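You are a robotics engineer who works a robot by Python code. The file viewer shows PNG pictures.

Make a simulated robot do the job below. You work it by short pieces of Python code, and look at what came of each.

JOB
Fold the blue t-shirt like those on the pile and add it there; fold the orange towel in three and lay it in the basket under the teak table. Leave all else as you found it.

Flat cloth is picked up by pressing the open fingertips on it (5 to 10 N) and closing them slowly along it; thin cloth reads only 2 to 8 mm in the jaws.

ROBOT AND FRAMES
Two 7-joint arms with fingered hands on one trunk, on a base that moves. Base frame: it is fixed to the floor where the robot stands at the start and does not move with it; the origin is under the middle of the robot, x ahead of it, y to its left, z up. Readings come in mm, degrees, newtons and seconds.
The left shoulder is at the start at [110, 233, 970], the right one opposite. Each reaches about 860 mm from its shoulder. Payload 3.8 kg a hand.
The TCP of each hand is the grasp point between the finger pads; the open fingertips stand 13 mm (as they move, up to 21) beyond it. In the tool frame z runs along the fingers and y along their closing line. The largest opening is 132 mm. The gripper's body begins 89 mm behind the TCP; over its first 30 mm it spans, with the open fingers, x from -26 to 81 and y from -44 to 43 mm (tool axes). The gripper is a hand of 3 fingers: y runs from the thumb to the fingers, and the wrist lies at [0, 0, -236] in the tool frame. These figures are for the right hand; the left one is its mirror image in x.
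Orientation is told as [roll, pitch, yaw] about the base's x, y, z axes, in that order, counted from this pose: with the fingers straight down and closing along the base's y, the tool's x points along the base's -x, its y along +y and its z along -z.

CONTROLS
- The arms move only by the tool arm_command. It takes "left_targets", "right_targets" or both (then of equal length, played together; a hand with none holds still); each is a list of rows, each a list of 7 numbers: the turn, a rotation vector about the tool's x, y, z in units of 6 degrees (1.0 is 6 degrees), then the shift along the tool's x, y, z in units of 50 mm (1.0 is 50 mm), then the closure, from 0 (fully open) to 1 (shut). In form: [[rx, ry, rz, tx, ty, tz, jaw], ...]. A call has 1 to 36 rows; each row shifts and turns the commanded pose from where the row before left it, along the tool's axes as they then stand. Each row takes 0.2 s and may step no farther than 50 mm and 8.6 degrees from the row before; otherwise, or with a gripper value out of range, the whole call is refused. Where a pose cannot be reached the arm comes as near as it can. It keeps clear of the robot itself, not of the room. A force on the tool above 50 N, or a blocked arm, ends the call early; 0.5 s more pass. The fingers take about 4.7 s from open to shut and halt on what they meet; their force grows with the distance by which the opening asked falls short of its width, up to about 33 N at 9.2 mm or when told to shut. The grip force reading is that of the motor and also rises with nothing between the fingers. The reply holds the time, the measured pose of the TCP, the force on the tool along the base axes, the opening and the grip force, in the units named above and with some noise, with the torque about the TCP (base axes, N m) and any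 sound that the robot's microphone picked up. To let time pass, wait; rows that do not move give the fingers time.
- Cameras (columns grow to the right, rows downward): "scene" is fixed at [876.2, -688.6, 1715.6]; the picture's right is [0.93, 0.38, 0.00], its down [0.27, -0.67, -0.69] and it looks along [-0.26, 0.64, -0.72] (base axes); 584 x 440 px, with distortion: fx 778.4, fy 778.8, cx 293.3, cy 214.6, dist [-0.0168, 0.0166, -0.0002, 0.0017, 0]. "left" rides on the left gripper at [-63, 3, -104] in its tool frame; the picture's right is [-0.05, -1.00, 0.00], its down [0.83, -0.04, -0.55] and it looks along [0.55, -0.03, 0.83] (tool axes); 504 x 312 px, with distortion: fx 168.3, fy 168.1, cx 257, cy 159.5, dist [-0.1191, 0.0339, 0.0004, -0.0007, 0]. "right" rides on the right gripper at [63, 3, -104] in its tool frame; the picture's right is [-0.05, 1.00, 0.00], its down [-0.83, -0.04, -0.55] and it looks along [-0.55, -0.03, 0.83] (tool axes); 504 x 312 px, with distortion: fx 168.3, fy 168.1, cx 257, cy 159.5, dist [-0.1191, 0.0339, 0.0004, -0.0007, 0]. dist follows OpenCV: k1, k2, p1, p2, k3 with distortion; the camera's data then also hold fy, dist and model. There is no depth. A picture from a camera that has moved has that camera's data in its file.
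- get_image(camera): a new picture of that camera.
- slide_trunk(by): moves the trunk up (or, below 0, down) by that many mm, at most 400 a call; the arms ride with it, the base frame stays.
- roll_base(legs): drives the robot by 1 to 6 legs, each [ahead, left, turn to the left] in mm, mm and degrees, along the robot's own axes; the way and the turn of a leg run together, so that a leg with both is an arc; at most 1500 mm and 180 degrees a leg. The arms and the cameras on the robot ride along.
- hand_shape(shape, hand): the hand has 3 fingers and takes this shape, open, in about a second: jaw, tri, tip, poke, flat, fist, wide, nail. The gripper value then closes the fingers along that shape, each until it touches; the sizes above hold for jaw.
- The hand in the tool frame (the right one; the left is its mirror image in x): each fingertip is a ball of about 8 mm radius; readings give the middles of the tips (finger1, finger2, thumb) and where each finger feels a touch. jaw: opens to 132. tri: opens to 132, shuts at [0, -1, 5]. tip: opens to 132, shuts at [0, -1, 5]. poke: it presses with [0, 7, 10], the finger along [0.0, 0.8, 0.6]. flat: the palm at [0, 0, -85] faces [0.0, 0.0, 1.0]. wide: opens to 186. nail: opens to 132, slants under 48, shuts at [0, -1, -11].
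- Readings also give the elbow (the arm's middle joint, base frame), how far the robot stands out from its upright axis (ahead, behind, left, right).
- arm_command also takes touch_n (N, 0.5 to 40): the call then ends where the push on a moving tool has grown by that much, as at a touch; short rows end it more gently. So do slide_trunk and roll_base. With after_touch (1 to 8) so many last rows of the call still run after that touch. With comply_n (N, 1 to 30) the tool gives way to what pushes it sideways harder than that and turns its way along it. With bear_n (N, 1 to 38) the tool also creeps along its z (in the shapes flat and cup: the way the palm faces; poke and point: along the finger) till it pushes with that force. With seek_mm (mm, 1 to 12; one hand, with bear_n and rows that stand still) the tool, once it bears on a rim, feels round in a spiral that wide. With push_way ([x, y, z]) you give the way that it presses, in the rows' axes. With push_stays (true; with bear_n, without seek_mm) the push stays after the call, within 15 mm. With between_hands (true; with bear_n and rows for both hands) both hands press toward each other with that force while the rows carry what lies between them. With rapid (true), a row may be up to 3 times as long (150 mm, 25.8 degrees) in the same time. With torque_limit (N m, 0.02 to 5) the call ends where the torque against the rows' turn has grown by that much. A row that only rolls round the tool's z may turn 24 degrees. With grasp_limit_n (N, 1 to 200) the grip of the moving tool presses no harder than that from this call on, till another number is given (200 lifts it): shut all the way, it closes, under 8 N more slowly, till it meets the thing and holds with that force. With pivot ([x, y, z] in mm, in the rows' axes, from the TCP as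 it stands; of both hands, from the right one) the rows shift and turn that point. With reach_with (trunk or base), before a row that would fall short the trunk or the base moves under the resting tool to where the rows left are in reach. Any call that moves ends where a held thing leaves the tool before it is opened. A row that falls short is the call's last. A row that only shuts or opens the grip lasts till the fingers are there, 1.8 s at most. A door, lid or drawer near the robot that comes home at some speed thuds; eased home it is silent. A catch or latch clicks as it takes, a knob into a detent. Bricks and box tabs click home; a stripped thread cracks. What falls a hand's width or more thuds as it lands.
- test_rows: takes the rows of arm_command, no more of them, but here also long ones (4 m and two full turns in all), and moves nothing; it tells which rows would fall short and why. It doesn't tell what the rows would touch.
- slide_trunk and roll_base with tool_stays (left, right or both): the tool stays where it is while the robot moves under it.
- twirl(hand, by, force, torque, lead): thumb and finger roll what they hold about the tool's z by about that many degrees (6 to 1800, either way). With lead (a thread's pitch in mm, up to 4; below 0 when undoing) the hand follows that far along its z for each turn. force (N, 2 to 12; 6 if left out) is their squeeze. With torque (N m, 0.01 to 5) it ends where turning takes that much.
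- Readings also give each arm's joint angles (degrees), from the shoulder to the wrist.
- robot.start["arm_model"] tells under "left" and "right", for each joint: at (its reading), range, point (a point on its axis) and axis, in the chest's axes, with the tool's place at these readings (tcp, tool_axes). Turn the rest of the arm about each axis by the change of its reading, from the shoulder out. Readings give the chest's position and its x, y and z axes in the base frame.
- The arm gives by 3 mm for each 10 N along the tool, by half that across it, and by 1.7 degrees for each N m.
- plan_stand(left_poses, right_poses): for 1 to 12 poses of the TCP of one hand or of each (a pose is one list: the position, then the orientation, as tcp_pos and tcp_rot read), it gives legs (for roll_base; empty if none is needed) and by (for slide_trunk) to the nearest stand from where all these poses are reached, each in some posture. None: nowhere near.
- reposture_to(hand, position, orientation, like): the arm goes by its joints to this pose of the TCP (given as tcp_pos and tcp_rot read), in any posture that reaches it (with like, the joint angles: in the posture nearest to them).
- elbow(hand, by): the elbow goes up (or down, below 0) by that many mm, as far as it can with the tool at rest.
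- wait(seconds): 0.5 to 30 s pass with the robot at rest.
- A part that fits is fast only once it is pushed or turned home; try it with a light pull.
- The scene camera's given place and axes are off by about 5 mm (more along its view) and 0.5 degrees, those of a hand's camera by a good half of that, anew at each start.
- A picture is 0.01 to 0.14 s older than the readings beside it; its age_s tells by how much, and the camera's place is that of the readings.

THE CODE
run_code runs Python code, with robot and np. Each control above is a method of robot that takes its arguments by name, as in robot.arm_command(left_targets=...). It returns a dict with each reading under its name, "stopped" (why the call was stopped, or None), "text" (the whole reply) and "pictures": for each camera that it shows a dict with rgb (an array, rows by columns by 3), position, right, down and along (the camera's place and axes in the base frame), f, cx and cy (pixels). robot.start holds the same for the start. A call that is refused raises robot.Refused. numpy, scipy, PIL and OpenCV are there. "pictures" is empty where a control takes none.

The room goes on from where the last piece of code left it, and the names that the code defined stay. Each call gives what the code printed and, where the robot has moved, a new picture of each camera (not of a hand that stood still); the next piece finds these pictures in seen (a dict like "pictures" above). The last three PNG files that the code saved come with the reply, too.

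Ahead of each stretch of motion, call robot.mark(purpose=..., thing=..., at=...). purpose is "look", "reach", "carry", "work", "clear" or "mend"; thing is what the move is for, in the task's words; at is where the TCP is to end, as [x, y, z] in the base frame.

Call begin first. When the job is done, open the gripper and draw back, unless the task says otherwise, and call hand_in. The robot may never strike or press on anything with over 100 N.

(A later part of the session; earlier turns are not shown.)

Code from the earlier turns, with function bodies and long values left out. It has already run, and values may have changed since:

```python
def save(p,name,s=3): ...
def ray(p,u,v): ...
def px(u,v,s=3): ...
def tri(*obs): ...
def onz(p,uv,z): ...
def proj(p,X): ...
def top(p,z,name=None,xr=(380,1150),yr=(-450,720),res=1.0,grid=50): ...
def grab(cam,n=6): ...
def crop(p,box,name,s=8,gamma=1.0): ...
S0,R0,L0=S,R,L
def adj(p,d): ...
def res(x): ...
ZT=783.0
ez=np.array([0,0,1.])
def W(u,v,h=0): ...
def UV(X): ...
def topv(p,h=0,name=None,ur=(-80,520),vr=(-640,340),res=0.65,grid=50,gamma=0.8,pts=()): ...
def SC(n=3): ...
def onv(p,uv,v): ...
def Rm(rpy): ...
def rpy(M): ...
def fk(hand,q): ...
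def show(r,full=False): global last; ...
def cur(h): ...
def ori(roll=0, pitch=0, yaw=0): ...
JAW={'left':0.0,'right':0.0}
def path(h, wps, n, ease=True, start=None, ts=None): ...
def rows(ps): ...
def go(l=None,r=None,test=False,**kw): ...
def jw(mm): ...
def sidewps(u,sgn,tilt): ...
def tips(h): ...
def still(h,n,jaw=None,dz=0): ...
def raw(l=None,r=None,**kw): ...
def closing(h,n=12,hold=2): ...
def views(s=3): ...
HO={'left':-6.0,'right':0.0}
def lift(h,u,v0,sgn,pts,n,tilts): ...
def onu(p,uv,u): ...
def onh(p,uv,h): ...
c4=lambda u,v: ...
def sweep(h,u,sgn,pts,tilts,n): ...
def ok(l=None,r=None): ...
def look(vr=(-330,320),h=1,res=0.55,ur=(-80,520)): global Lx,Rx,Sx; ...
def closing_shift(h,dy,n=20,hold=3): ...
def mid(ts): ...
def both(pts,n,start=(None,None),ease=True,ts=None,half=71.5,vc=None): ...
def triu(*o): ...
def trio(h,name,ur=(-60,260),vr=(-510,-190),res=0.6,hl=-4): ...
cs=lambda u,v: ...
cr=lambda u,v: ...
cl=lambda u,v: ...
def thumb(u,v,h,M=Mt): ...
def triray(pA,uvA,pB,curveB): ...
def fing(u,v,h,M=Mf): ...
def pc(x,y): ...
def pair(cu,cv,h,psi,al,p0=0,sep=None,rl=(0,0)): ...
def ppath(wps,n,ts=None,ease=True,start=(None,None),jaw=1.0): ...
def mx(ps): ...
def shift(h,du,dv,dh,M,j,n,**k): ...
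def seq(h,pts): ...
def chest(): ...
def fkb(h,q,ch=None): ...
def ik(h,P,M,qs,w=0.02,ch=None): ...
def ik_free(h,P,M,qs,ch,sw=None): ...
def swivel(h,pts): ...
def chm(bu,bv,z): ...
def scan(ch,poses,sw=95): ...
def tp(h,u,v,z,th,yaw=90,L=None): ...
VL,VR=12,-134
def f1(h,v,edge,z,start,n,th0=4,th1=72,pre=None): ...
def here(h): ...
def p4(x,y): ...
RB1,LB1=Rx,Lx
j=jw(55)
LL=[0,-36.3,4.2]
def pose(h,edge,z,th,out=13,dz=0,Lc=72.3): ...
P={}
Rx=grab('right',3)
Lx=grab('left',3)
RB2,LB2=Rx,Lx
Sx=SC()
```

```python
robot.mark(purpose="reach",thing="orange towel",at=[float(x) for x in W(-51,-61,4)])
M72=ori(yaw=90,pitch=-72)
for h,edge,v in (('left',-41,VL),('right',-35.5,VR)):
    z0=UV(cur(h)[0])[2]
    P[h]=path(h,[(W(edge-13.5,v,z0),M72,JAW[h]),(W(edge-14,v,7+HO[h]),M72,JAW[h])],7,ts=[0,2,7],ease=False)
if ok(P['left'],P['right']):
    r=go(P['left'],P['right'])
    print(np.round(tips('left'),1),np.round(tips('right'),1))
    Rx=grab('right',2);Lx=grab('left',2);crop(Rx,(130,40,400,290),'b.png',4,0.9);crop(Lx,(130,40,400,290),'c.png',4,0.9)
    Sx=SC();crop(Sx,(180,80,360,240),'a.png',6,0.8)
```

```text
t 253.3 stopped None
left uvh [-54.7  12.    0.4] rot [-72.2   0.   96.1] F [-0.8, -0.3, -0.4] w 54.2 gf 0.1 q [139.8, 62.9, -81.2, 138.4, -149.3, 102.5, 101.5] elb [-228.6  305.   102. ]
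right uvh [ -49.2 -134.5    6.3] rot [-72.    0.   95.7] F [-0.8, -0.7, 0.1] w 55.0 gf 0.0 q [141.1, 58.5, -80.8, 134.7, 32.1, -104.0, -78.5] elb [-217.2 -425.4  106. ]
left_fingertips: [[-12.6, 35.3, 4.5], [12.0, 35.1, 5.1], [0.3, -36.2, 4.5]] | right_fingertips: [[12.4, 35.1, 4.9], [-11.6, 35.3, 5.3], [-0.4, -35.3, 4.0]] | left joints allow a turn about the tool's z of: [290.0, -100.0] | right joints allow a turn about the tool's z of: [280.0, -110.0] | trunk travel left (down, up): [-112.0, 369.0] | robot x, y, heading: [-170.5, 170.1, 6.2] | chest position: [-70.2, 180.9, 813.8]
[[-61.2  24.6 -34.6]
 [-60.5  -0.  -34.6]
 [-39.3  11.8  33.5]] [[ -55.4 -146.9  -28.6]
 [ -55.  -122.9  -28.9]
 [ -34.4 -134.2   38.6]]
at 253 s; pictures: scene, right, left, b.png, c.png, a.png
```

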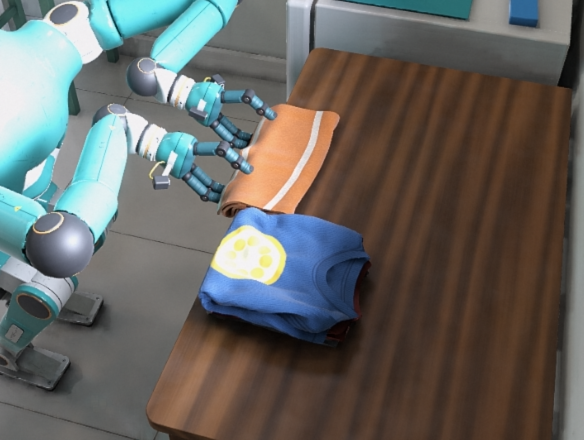

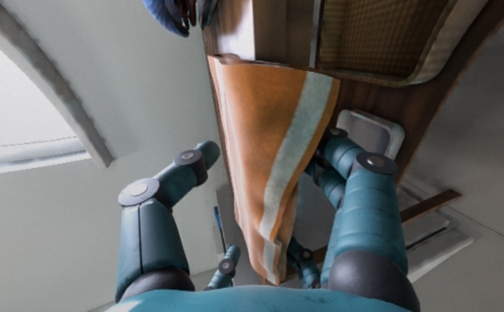

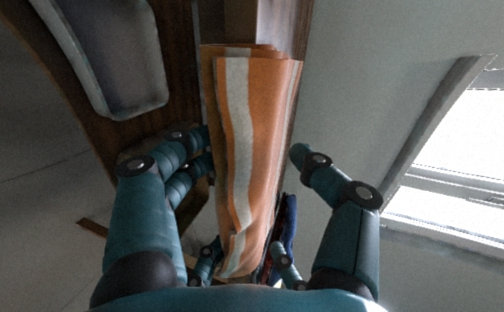

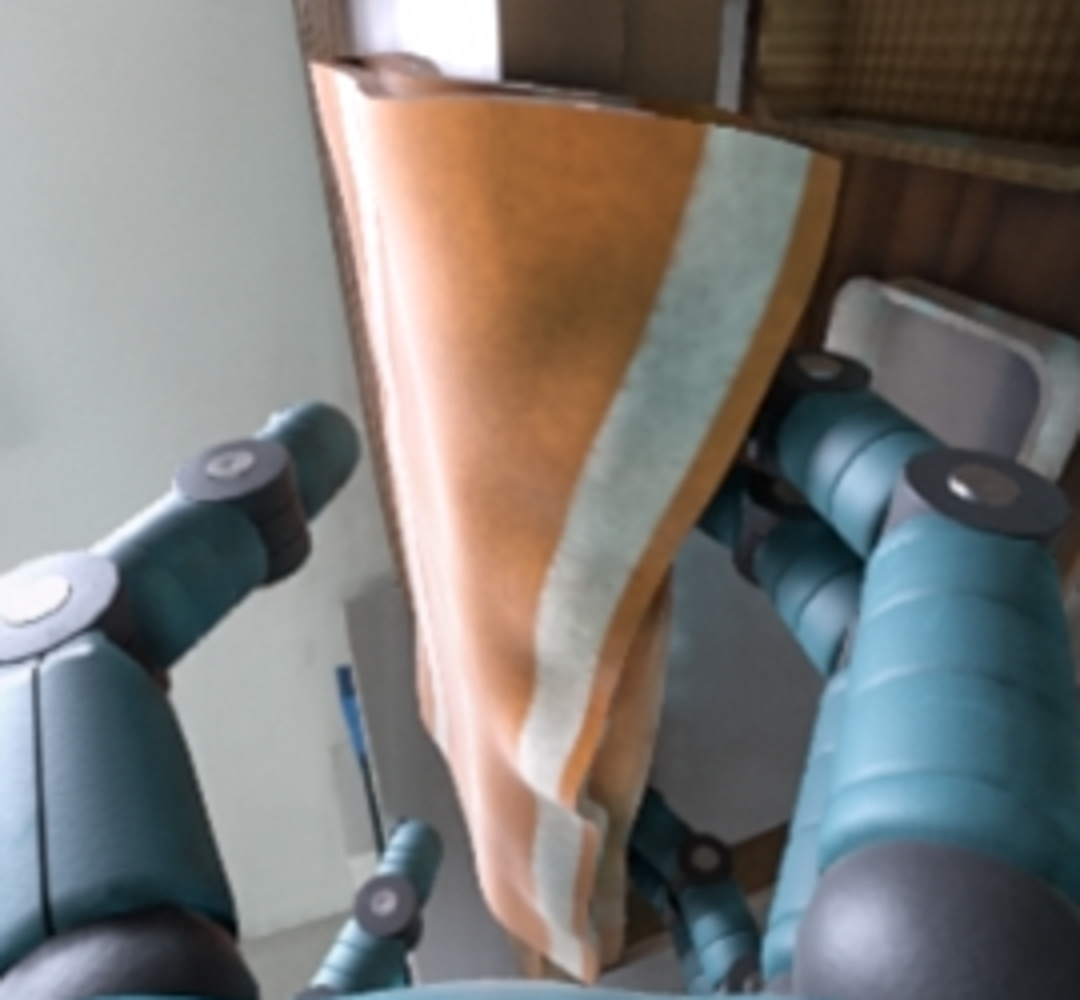

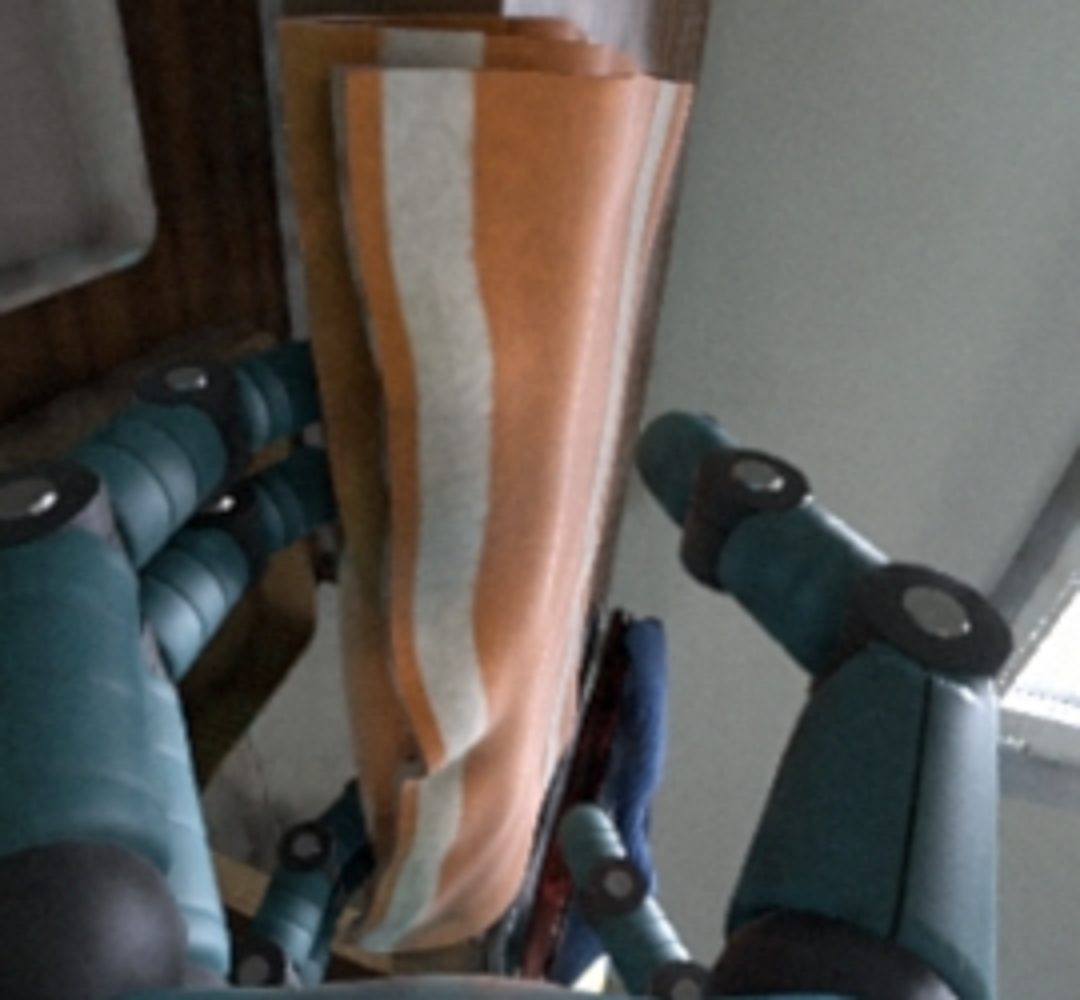

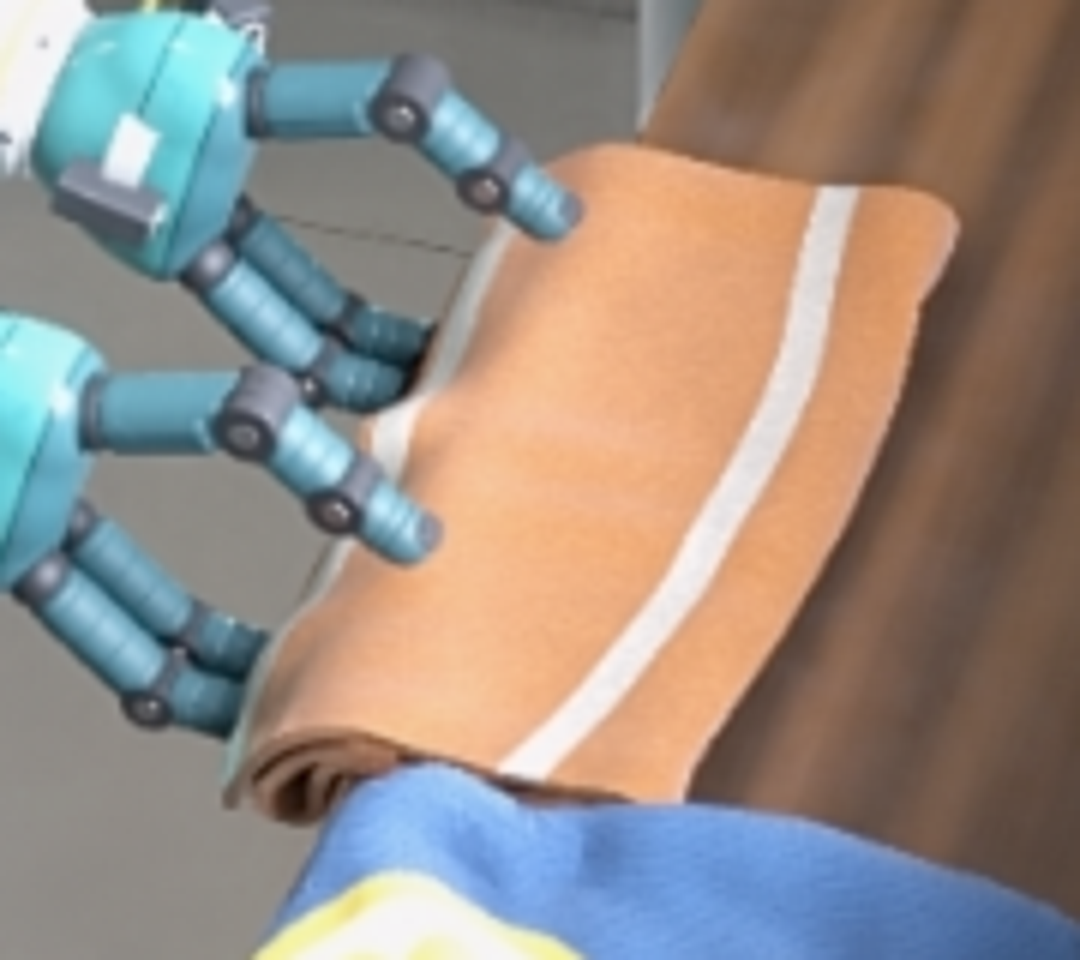

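```python
for h,edge,v in (('left',-41,VL),('right',-35.5,VR)):
    P[h]=path(h,[(W(edge-7,v,6+HO[h]),M72,JAW[h]),(W(edge-13.5,v,7+HO[h]),M72,jw(14)),(W(edge-14,v,7+HO[h]),M72,1.0)],13,ts=[0,2,10,13],ease=False)
if ok(P['left'],P['right']):
    r=raw(rows(P['left'])+[[0,0,0,0,0,0,1.0]],rows(P['right'])+[[0,0,0,0,0,0,1.0]])
    print(np.round(tips('left'),1),np.round(tips('right'),1))
    Rx=grab('right',2);Lx=grab('left',2);crop(Rx,(130,40,400,290),'b.png',4,0.9);crop(Lx,(130,40,400,290),'c.png',4,0.9)
    Sx=SC();crop(Sx,(180,80,360,240),'a.png',6,0.8)
```

```text
t 257.1 stopped None
left uvh [-54.6  11.6   1.3] rot [-72.2   0.   95.6] F [-0.6, -0.2, 0.5] w 15.4 gf 33.0 q [141.6, 63.5, -82.2, 138.6, -148.4, 101.5, 101.8] elb [-230.7  306.1  105.8]
right uvh [ -50.  -133.1    7.6] rot [-72.    0.   96.2] F [-0.1, -0.4, 1.2] w 14.7 gf 33.0 q [141.6, 58.7, -80.2, 134.9, 32.6, -103.7, -79.1] elb [-216.3 -426.4  103.9]
left_fingertips: [[-12.0, 11.0, 3.8], [11.7, 12.1, 3.1], [-0.8, -11.0, 0.9]] | right_fingertips: [[12.5, 11.4, 3.4], [-12.4, 10.3, 3.4], [-0.2, -9.3, 1.0]] | left joints allow a turn about the tool's z of: [290.0, -100.0] | right joints allow a turn about the tool's z of: [280.0, -110.0] | trunk travel left (down, up): [-112.0, 369.0] | robot x, y, heading: [-170.5, 170.1, 6.2] | chest position: [-69.5, 181.0, 810.5]
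[[-54.3  23.6 -10.3]
 [-55.4  -0.1 -11.2]
 [-50.4  12.4  11.5]] [[ -50.3 -145.6   -4.3]
 [ -50.  -120.7   -3.2]
 [ -46.2 -132.9   16.1]]
at 257 s; pictures: scene, right, left, b.png, c.png, a.png
```

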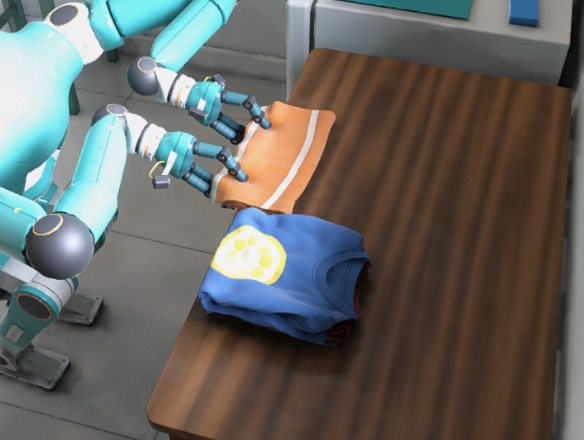

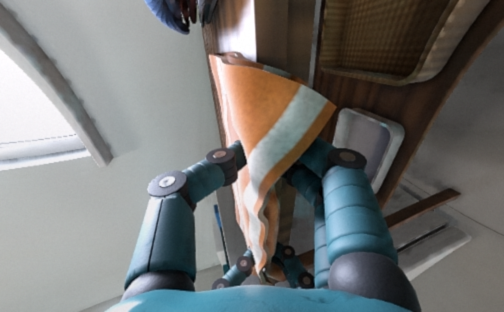

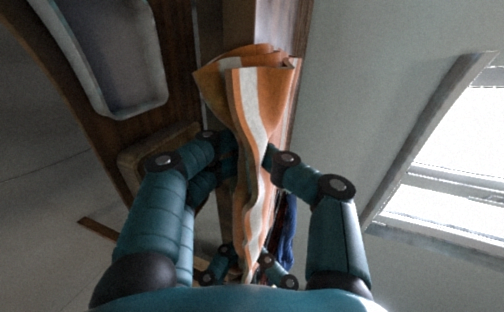

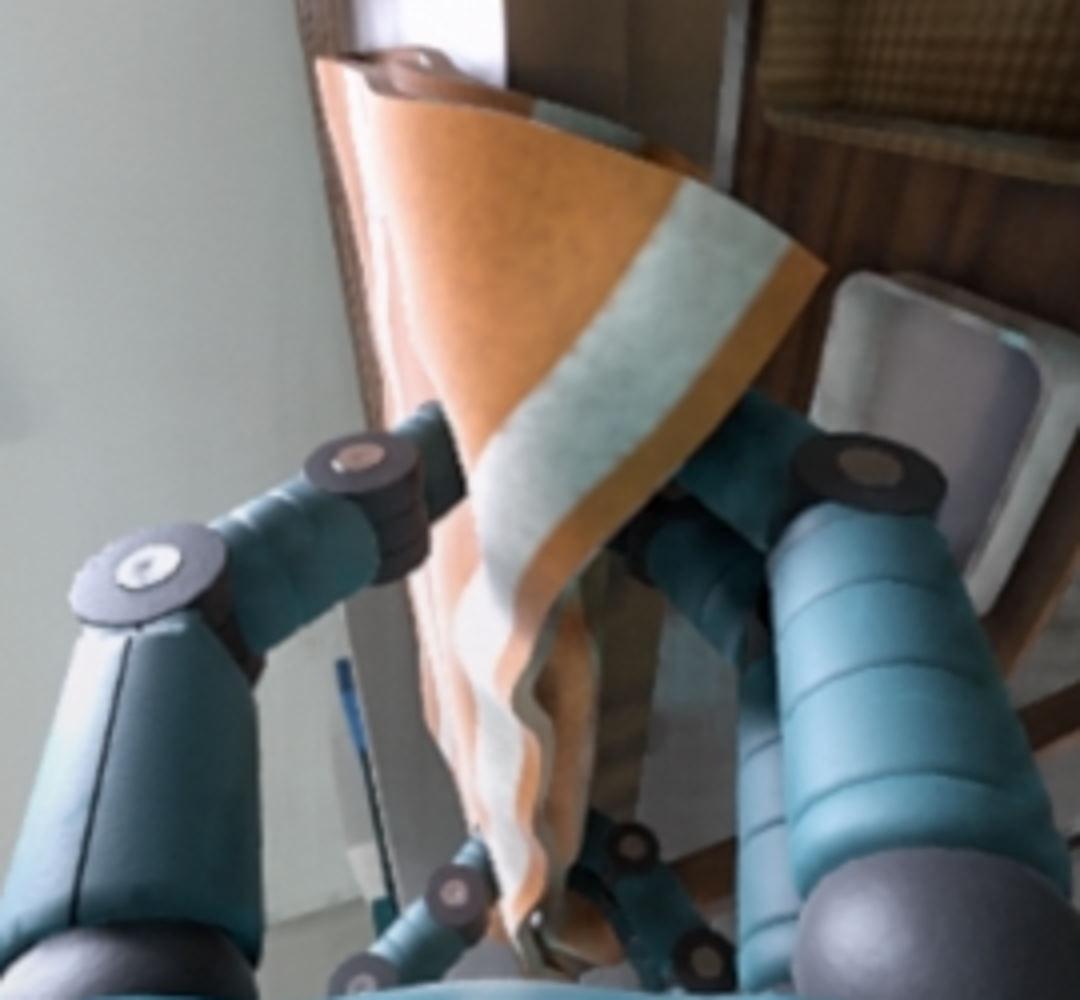

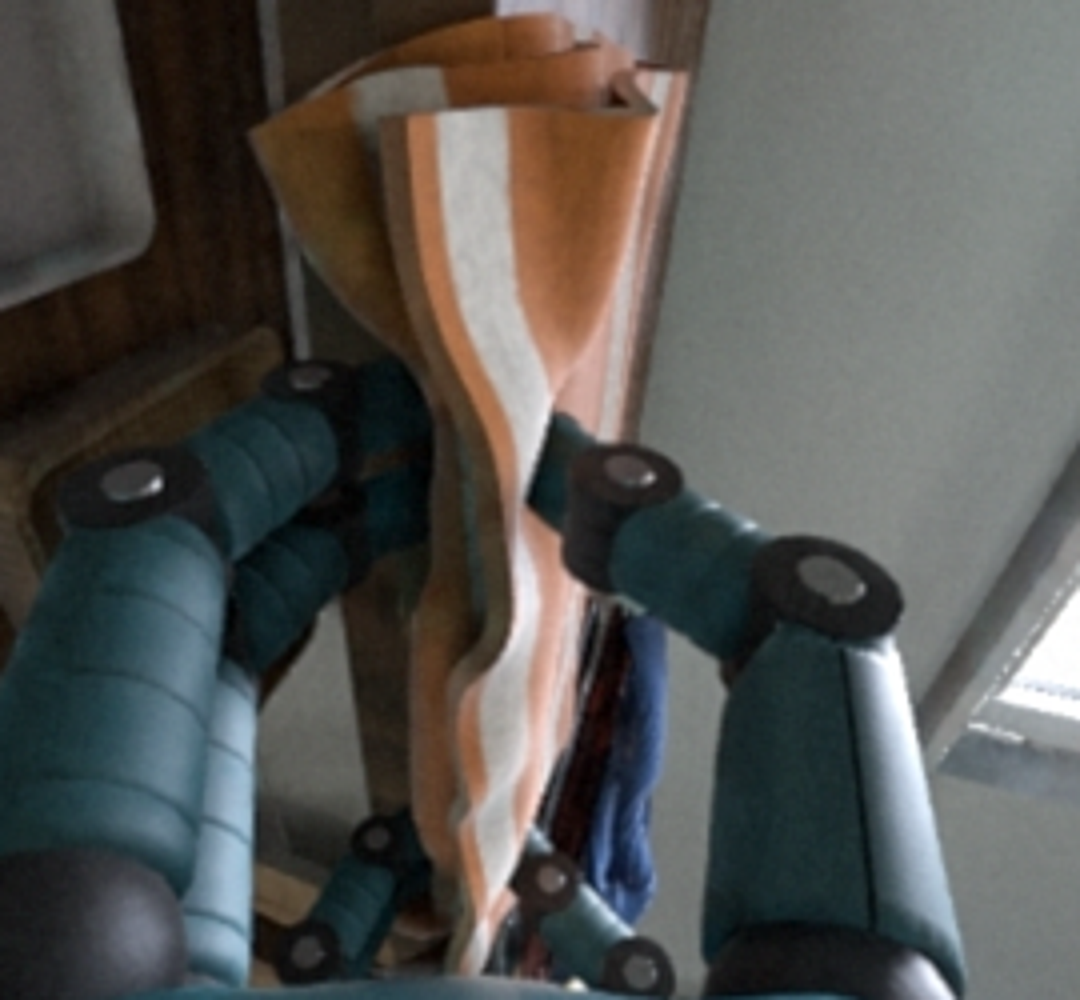

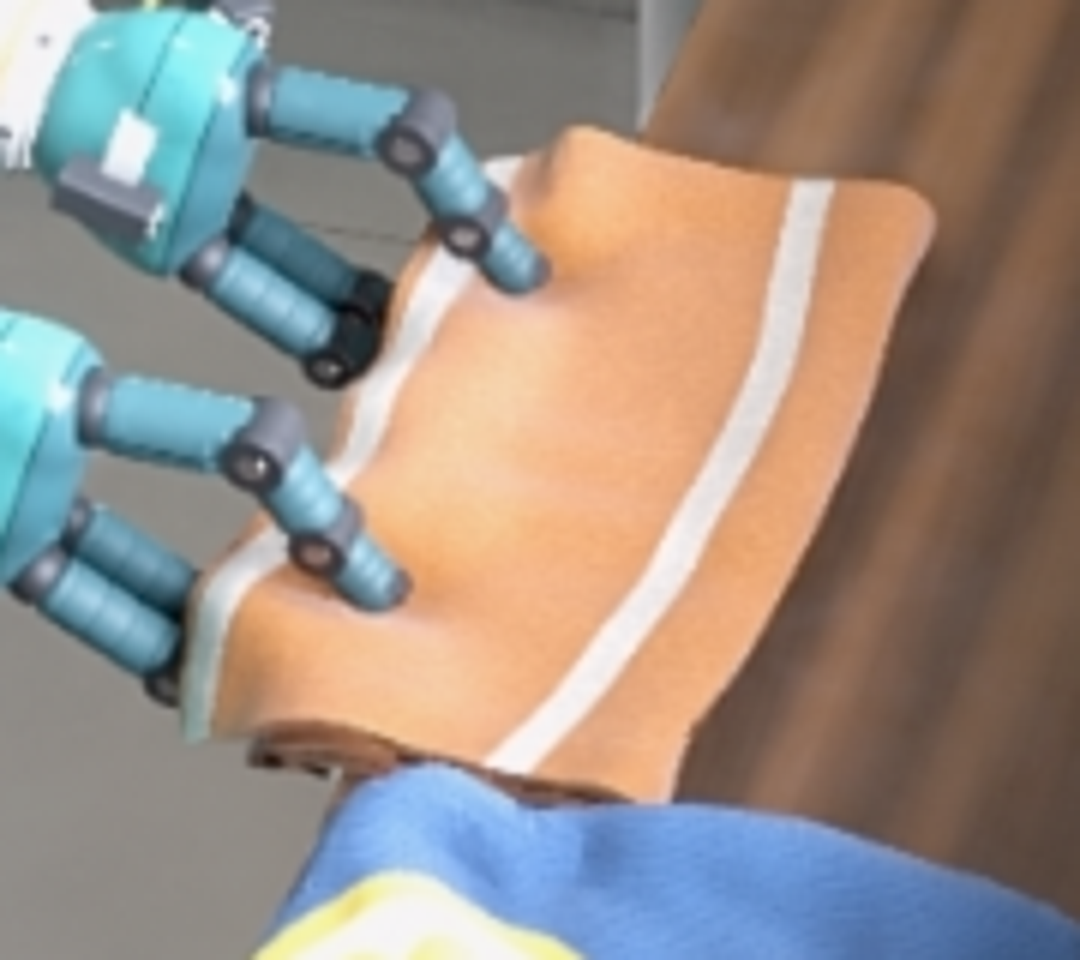

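```python
Rx=grab('right',5);Lx=grab('left',5);RB3,LB3=Rx,Lx
crop(RB3,(290,0,504,150),'a.png',7,0.55);crop(RB1,(260,0,400,150),'b.png',7,0.55);crop(R0,(220,90,420,170),'c.png',7,0.55)
```

```text
at 257 s; pictures: a.png, b.png, c.png
```

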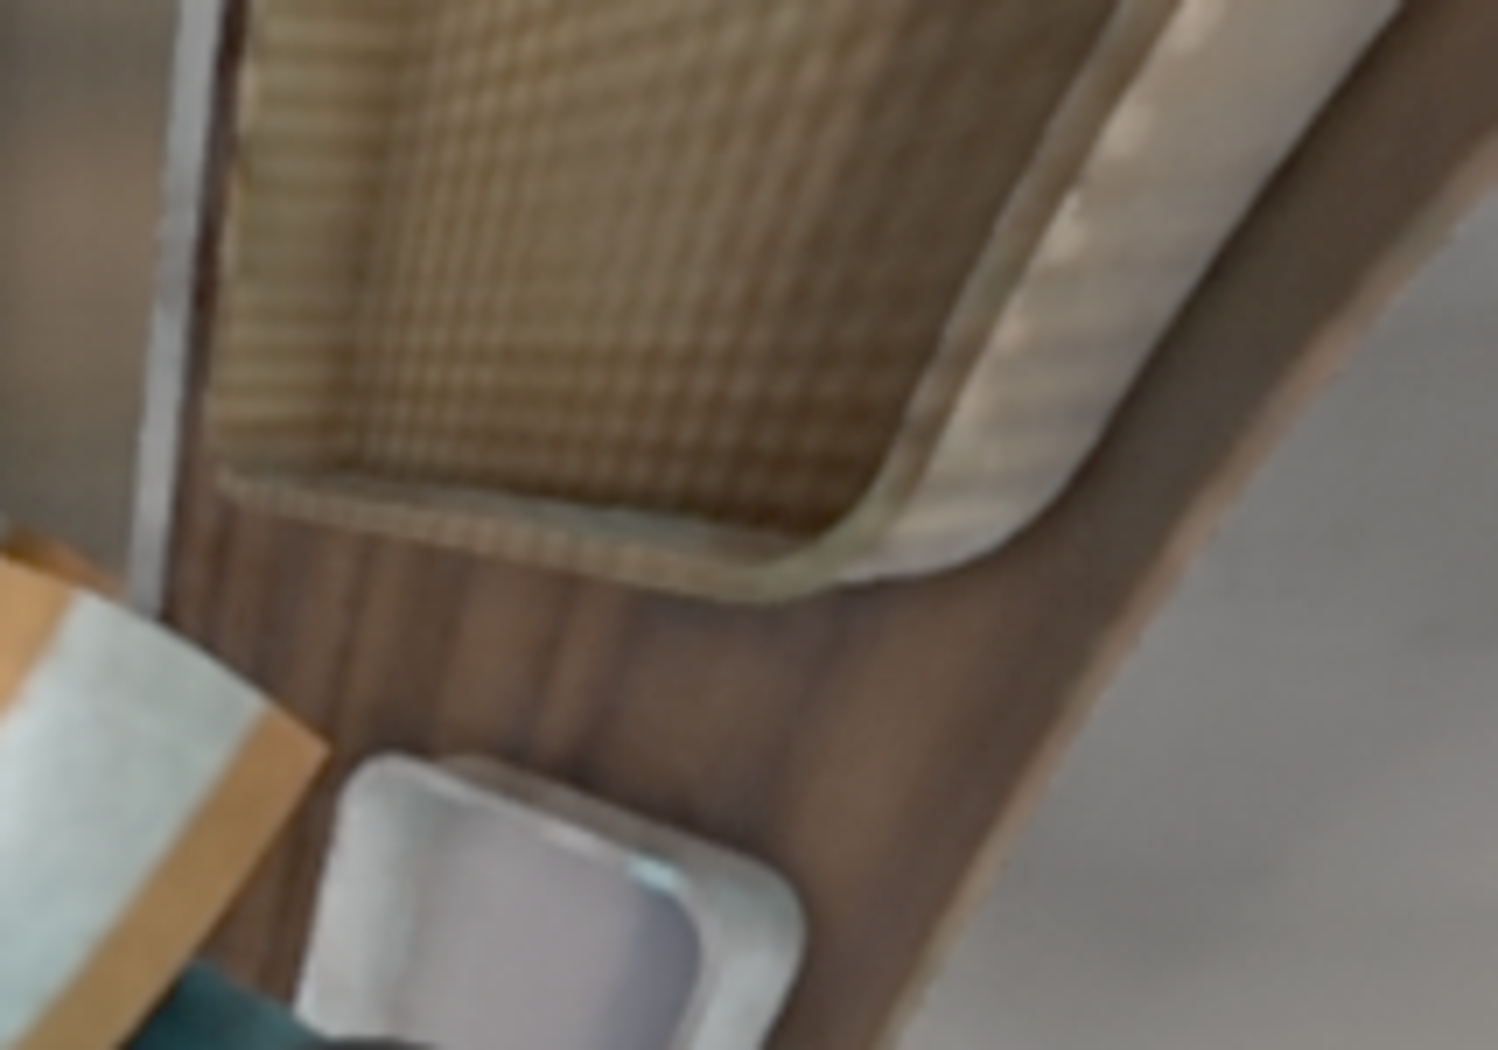

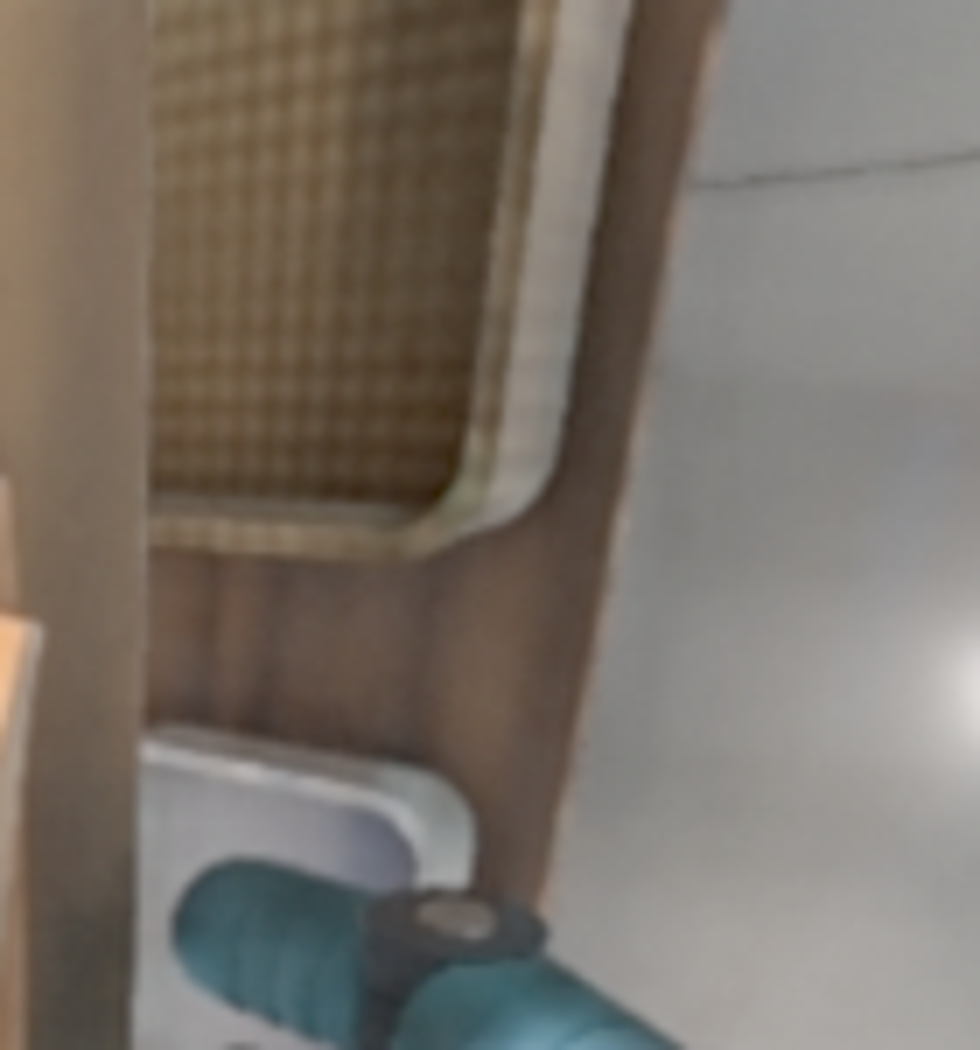

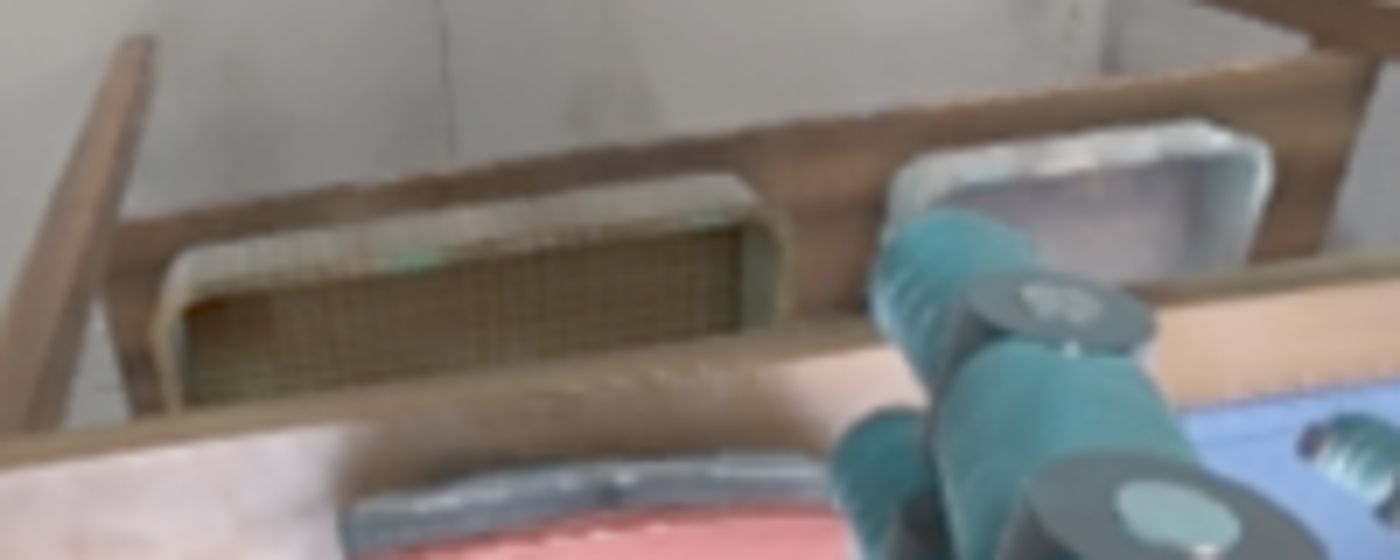

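```python
crop(LB3,(60,0,230,260),'a.png',5,0.45);crop(LB2,(60,0,240,280),'b.png',4,0.45);crop(LB1,(140,0,260,280),'c.png',4,0.45)
```

```text
at 257 s; pictures: a.png, b.png, c.png
```

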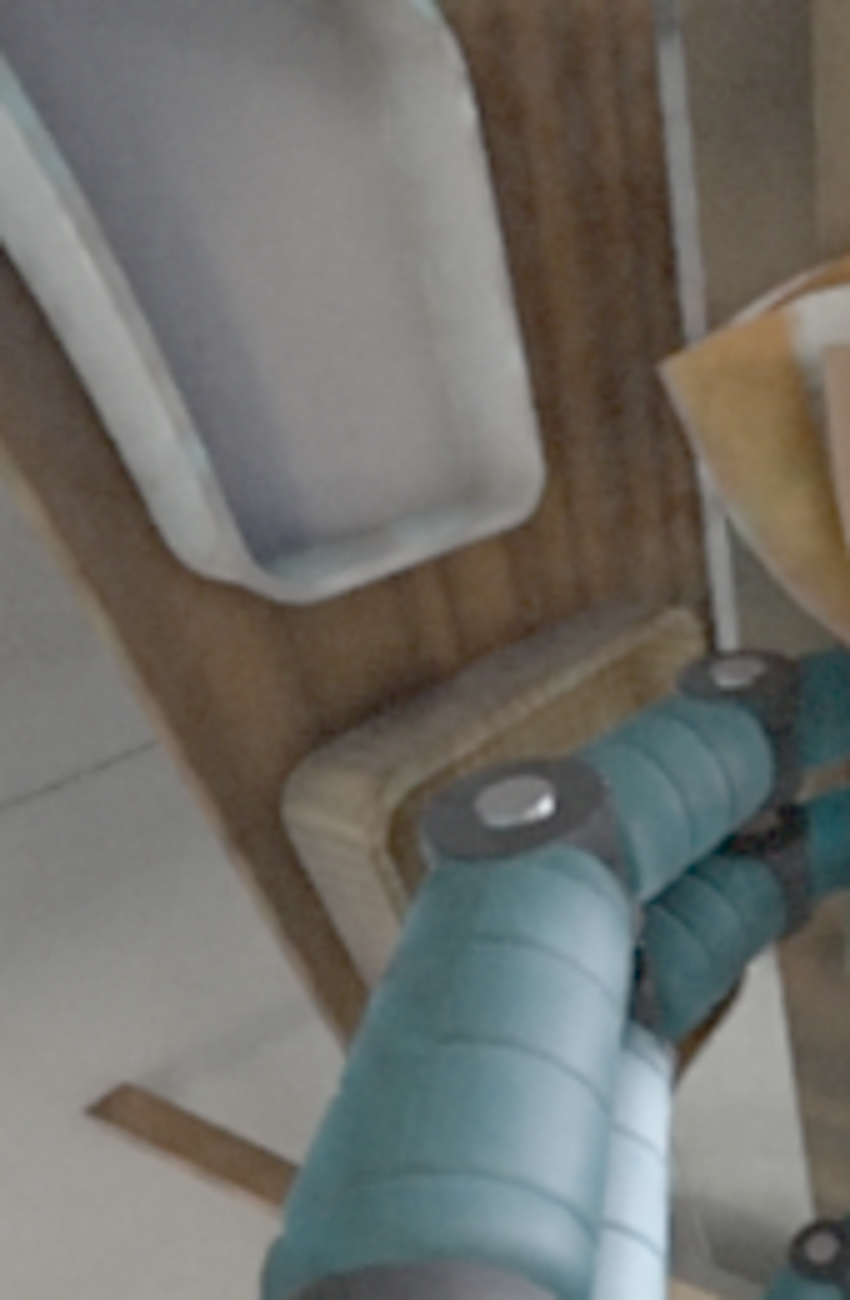

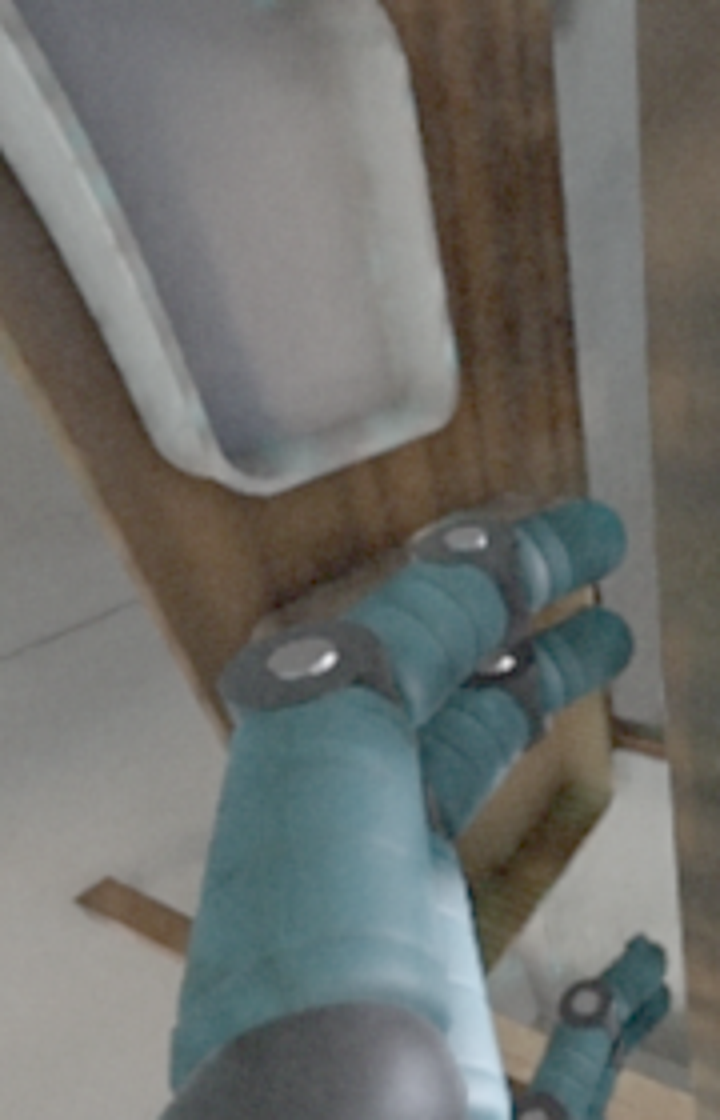

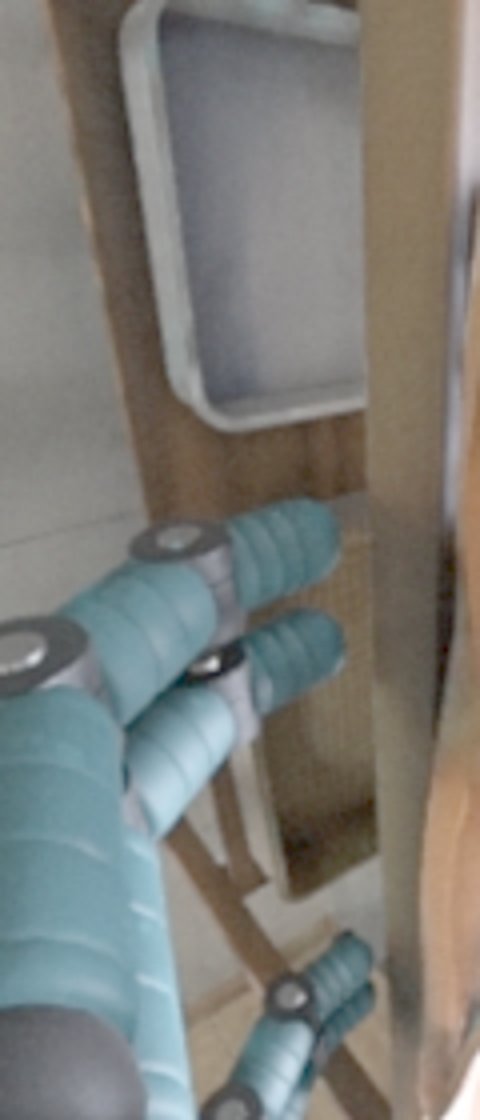

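```python
def cp(x0,y0,s): return lambda x,y:(x0+(x+0.5)/s-0.5,y0+(y+0.5)/s-0.5)
r3=cp(290,0,7);l3=cp(60,0,5);l2_=cp(60,0,4);l1=cp(140,0,4);r1=cp(260,0,7);r0=cp(220,90,7)
def T(*o):
    X,e=tri(*o);q=UV(X);return np.round([q[0],q[1],q[2]+ZT]),e
print('rim back-left',T((RB3,r3(220,480)),(LB3,l3(688,618))))
print('rim front-left',T((RB3,r3(850,545)),(LB3,l3(385,815))),T((RB3,r3(850,545)),(LB3,l3(385,815)),(R0,r0(770,222)),(RB1,r1(460,520))))
print('foot front-left',T((RB3,r3(1025,525)),(LB3,l3(290,790))),T((RB3,r3(1025,525)),(LB3,l3(290,790)),(R0,r0(740,180))))
print('rim front-right',T((LB1,l1(290,893)),(R0,r0(170,310))))
print('tub rim back-right',T((RB3,r3(365,768)),(LB3,l3(535,510))),'tub foot',T((RB3,r3(785,880)),(LB3,l3(190,570))))
for z in (490,500,510):
    h_=z-ZT
    print(z,'front rim',[np.round(onh(RB3,r3(*q),h_))[:2] for q in ((1150,5),(1000,260),(920,430))],'back rim',[np.round(onh(RB3,r3(*q),h_))[:2] for q in ((252,5),(215,440))],'left rim',[np.round(onh(RB3,r3(*q),h_))[:2] for q in ((300,503),(700,580))])
    print('   R0',[np.round(onh(R0,r0(*q),h_))[:2] for q in ((165,400),(215,298),(700,220),(780,310))],'LB2 back-right',np.round(onh(LB2,l2_(610,797),h_-6))[:2])
for z in (420,430,440):
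    h_=z-ZT
    print(z,'foot',[np.round(onh(RB3,r3(*q),h_))[:2] for q in ((1398,5),(1100,440))],'floor back',[np.round(onh(RB3,r3(*q),h_))[:2] for q in ((392,20),(350,440))],'floor left',np.round(onh(RB3,r3(600,505),h_))[:2],'shelf',np.round(onh(RB3,r3(1230,470),h_))[:2],np.round(onh(RB3,r3(195,300),h_))[:2])
```

```text
rim back-left (array([ 299., -147.,  473.]), [6.7, 6.7])
rim front-left (array([  54., -152.,  465.]), [2.4, 2.4]) (array([  54., -151.,  468.]), [2.1, 3.3, 2.6, 1.7])
foot front-left (array([  52., -153.,  401.]), [2.3, 2.3]) (array([  50., -151.,  408.]), [3.6, 3.5, 3.4])
rim front-right (array([  56., -511.,  456.]), [6.8, 6.8])
tub rim back-right (array([200., -49., 460.]), [7.8, 7.8]) tub foot (array([ 63., -44., 398.]), [10.2, 10.2])
490 front rim [array([  37., -241.]), array([  38., -208.]), array([  38., -179.])] back rim [array([ 299., -304.]), array([ 294., -163.])] left rim [array([ 238., -145.]), array([  76., -142.])]
   R0 [array([ 106., -522.]), array([  45., -480.]), array([  40., -200.]), array([ 104., -150.])] LB2 back-right [ 270. -461.]
500 front rim [array([  32., -240.]), array([  32., -208.]), array([  32., -180.])] back rim [array([ 286., -300.]), array([ 280., -164.])] left rim [array([ 226., -146.]), array([  69., -144.])]
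   R0 [array([ 101., -520.]), array([  40., -478.]), array([  35., -204.]), array([  98., -154.])] LB2 back-right [ 257. -444.]
510 front rim [array([  26., -238.]), array([  27., -208.]), array([  27., -180.])] back rim [array([ 272., -297.]), array([ 267., -165.])] left rim [array([ 214., -148.]), array([  62., -146.])]
   R0 [array([  96., -518.]), array([  36., -477.]), array([  31., -207.]), array([  93., -158.])] LB2 back-right [ 243. -426.]
420 foot [array([  40., -238.]), array([  40., -173.])] floor back [array([ 308., -304.]), array([ 295., -161.])] floor left [ 168. -149.] shelf [  16. -167.] [ 415. -217.]
430 foot [array([  36., -237.]), array([  35., -174.])] floor back [array([ 297., -302.]), array([ 284., -162.])] floor left [ 160. -150.] shelf [  12. -167.] [ 401. -217.]
440 foot [array([  31., -236.]), array([  31., -174.])] floor back [array([ 286., -299.]), array([ 272., -163.])] floor left [ 152. -151.] shelf [   8. -168.] [ 386. -216.]
at 257 s; pictures: none, as the robot has not moved
```

```python
SEP=145.
robot.mark(purpose="carry",thing="orange towel",at=[float(x) for x in W(172,-331,445-ZT)])
l,r_=ppath([(-58,-61,55,90,65),(-66,-61,100,90,58),(-78,-61,122,90,54)],10)
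g=ok(l,r_);print(g,mx(l))
if g:
    r=go(l,r_)
    Rx=grab('right',2);Lx=grab('left',2);crop(Rx,(0,0,504,312),'b.png',2,0.7);crop(Lx,(0,0,504,312),'c.png',2,0.7)
    Sx=SC();crop(Sx,(120,0,400,300),'a.png',4,0.8)
```

```text
True (2.3, 14.9)
t 259.6 stopped None
left uvh [-77.5  11.2 116.4] rot [-53.8   0.   95.9] F [-0.2, -0.2, -0.6] w 13.9 gf 32.8 q [156.7, 64.2, -66.5, 120.7, -108.4, 102.2, 84.6] elb [-257.3  299.6  179.1]
right uvh [ -77.8 -134.3  120.7] rot [-53.8   0.   96. ] F [-0.5, 0.1, -0.3] w 14.6 gf 33.2 q [155.6, 59.2, -64.1, 118.0, 70.0, -105.5, -94.8] elb [-241.9 -420.9  177.2]
left_fingertips: [[-12.8, 12.8, 4.5], [11.9, 12.4, 4.2], [-1.0, -8.2, 0.1]] | right_fingertips: [[11.9, 11.6, 2.8], [-12.5, 11.8, 3.9], [-0.1, -9.4, 0.6]] | left joints allow a turn about the tool's z of: [260.0, -90.0] | right joints allow a turn about the tool's z of: [270.0, -80.0] | trunk travel left (down, up): [-112.0, 369.0] | robot x, y, heading: [-170.5, 170.1, 6.2] | chest position: [-69.7, 181.1, 811.8]
at 260 s; pictures: scene, right, left, b.png, c.png, a.png
```

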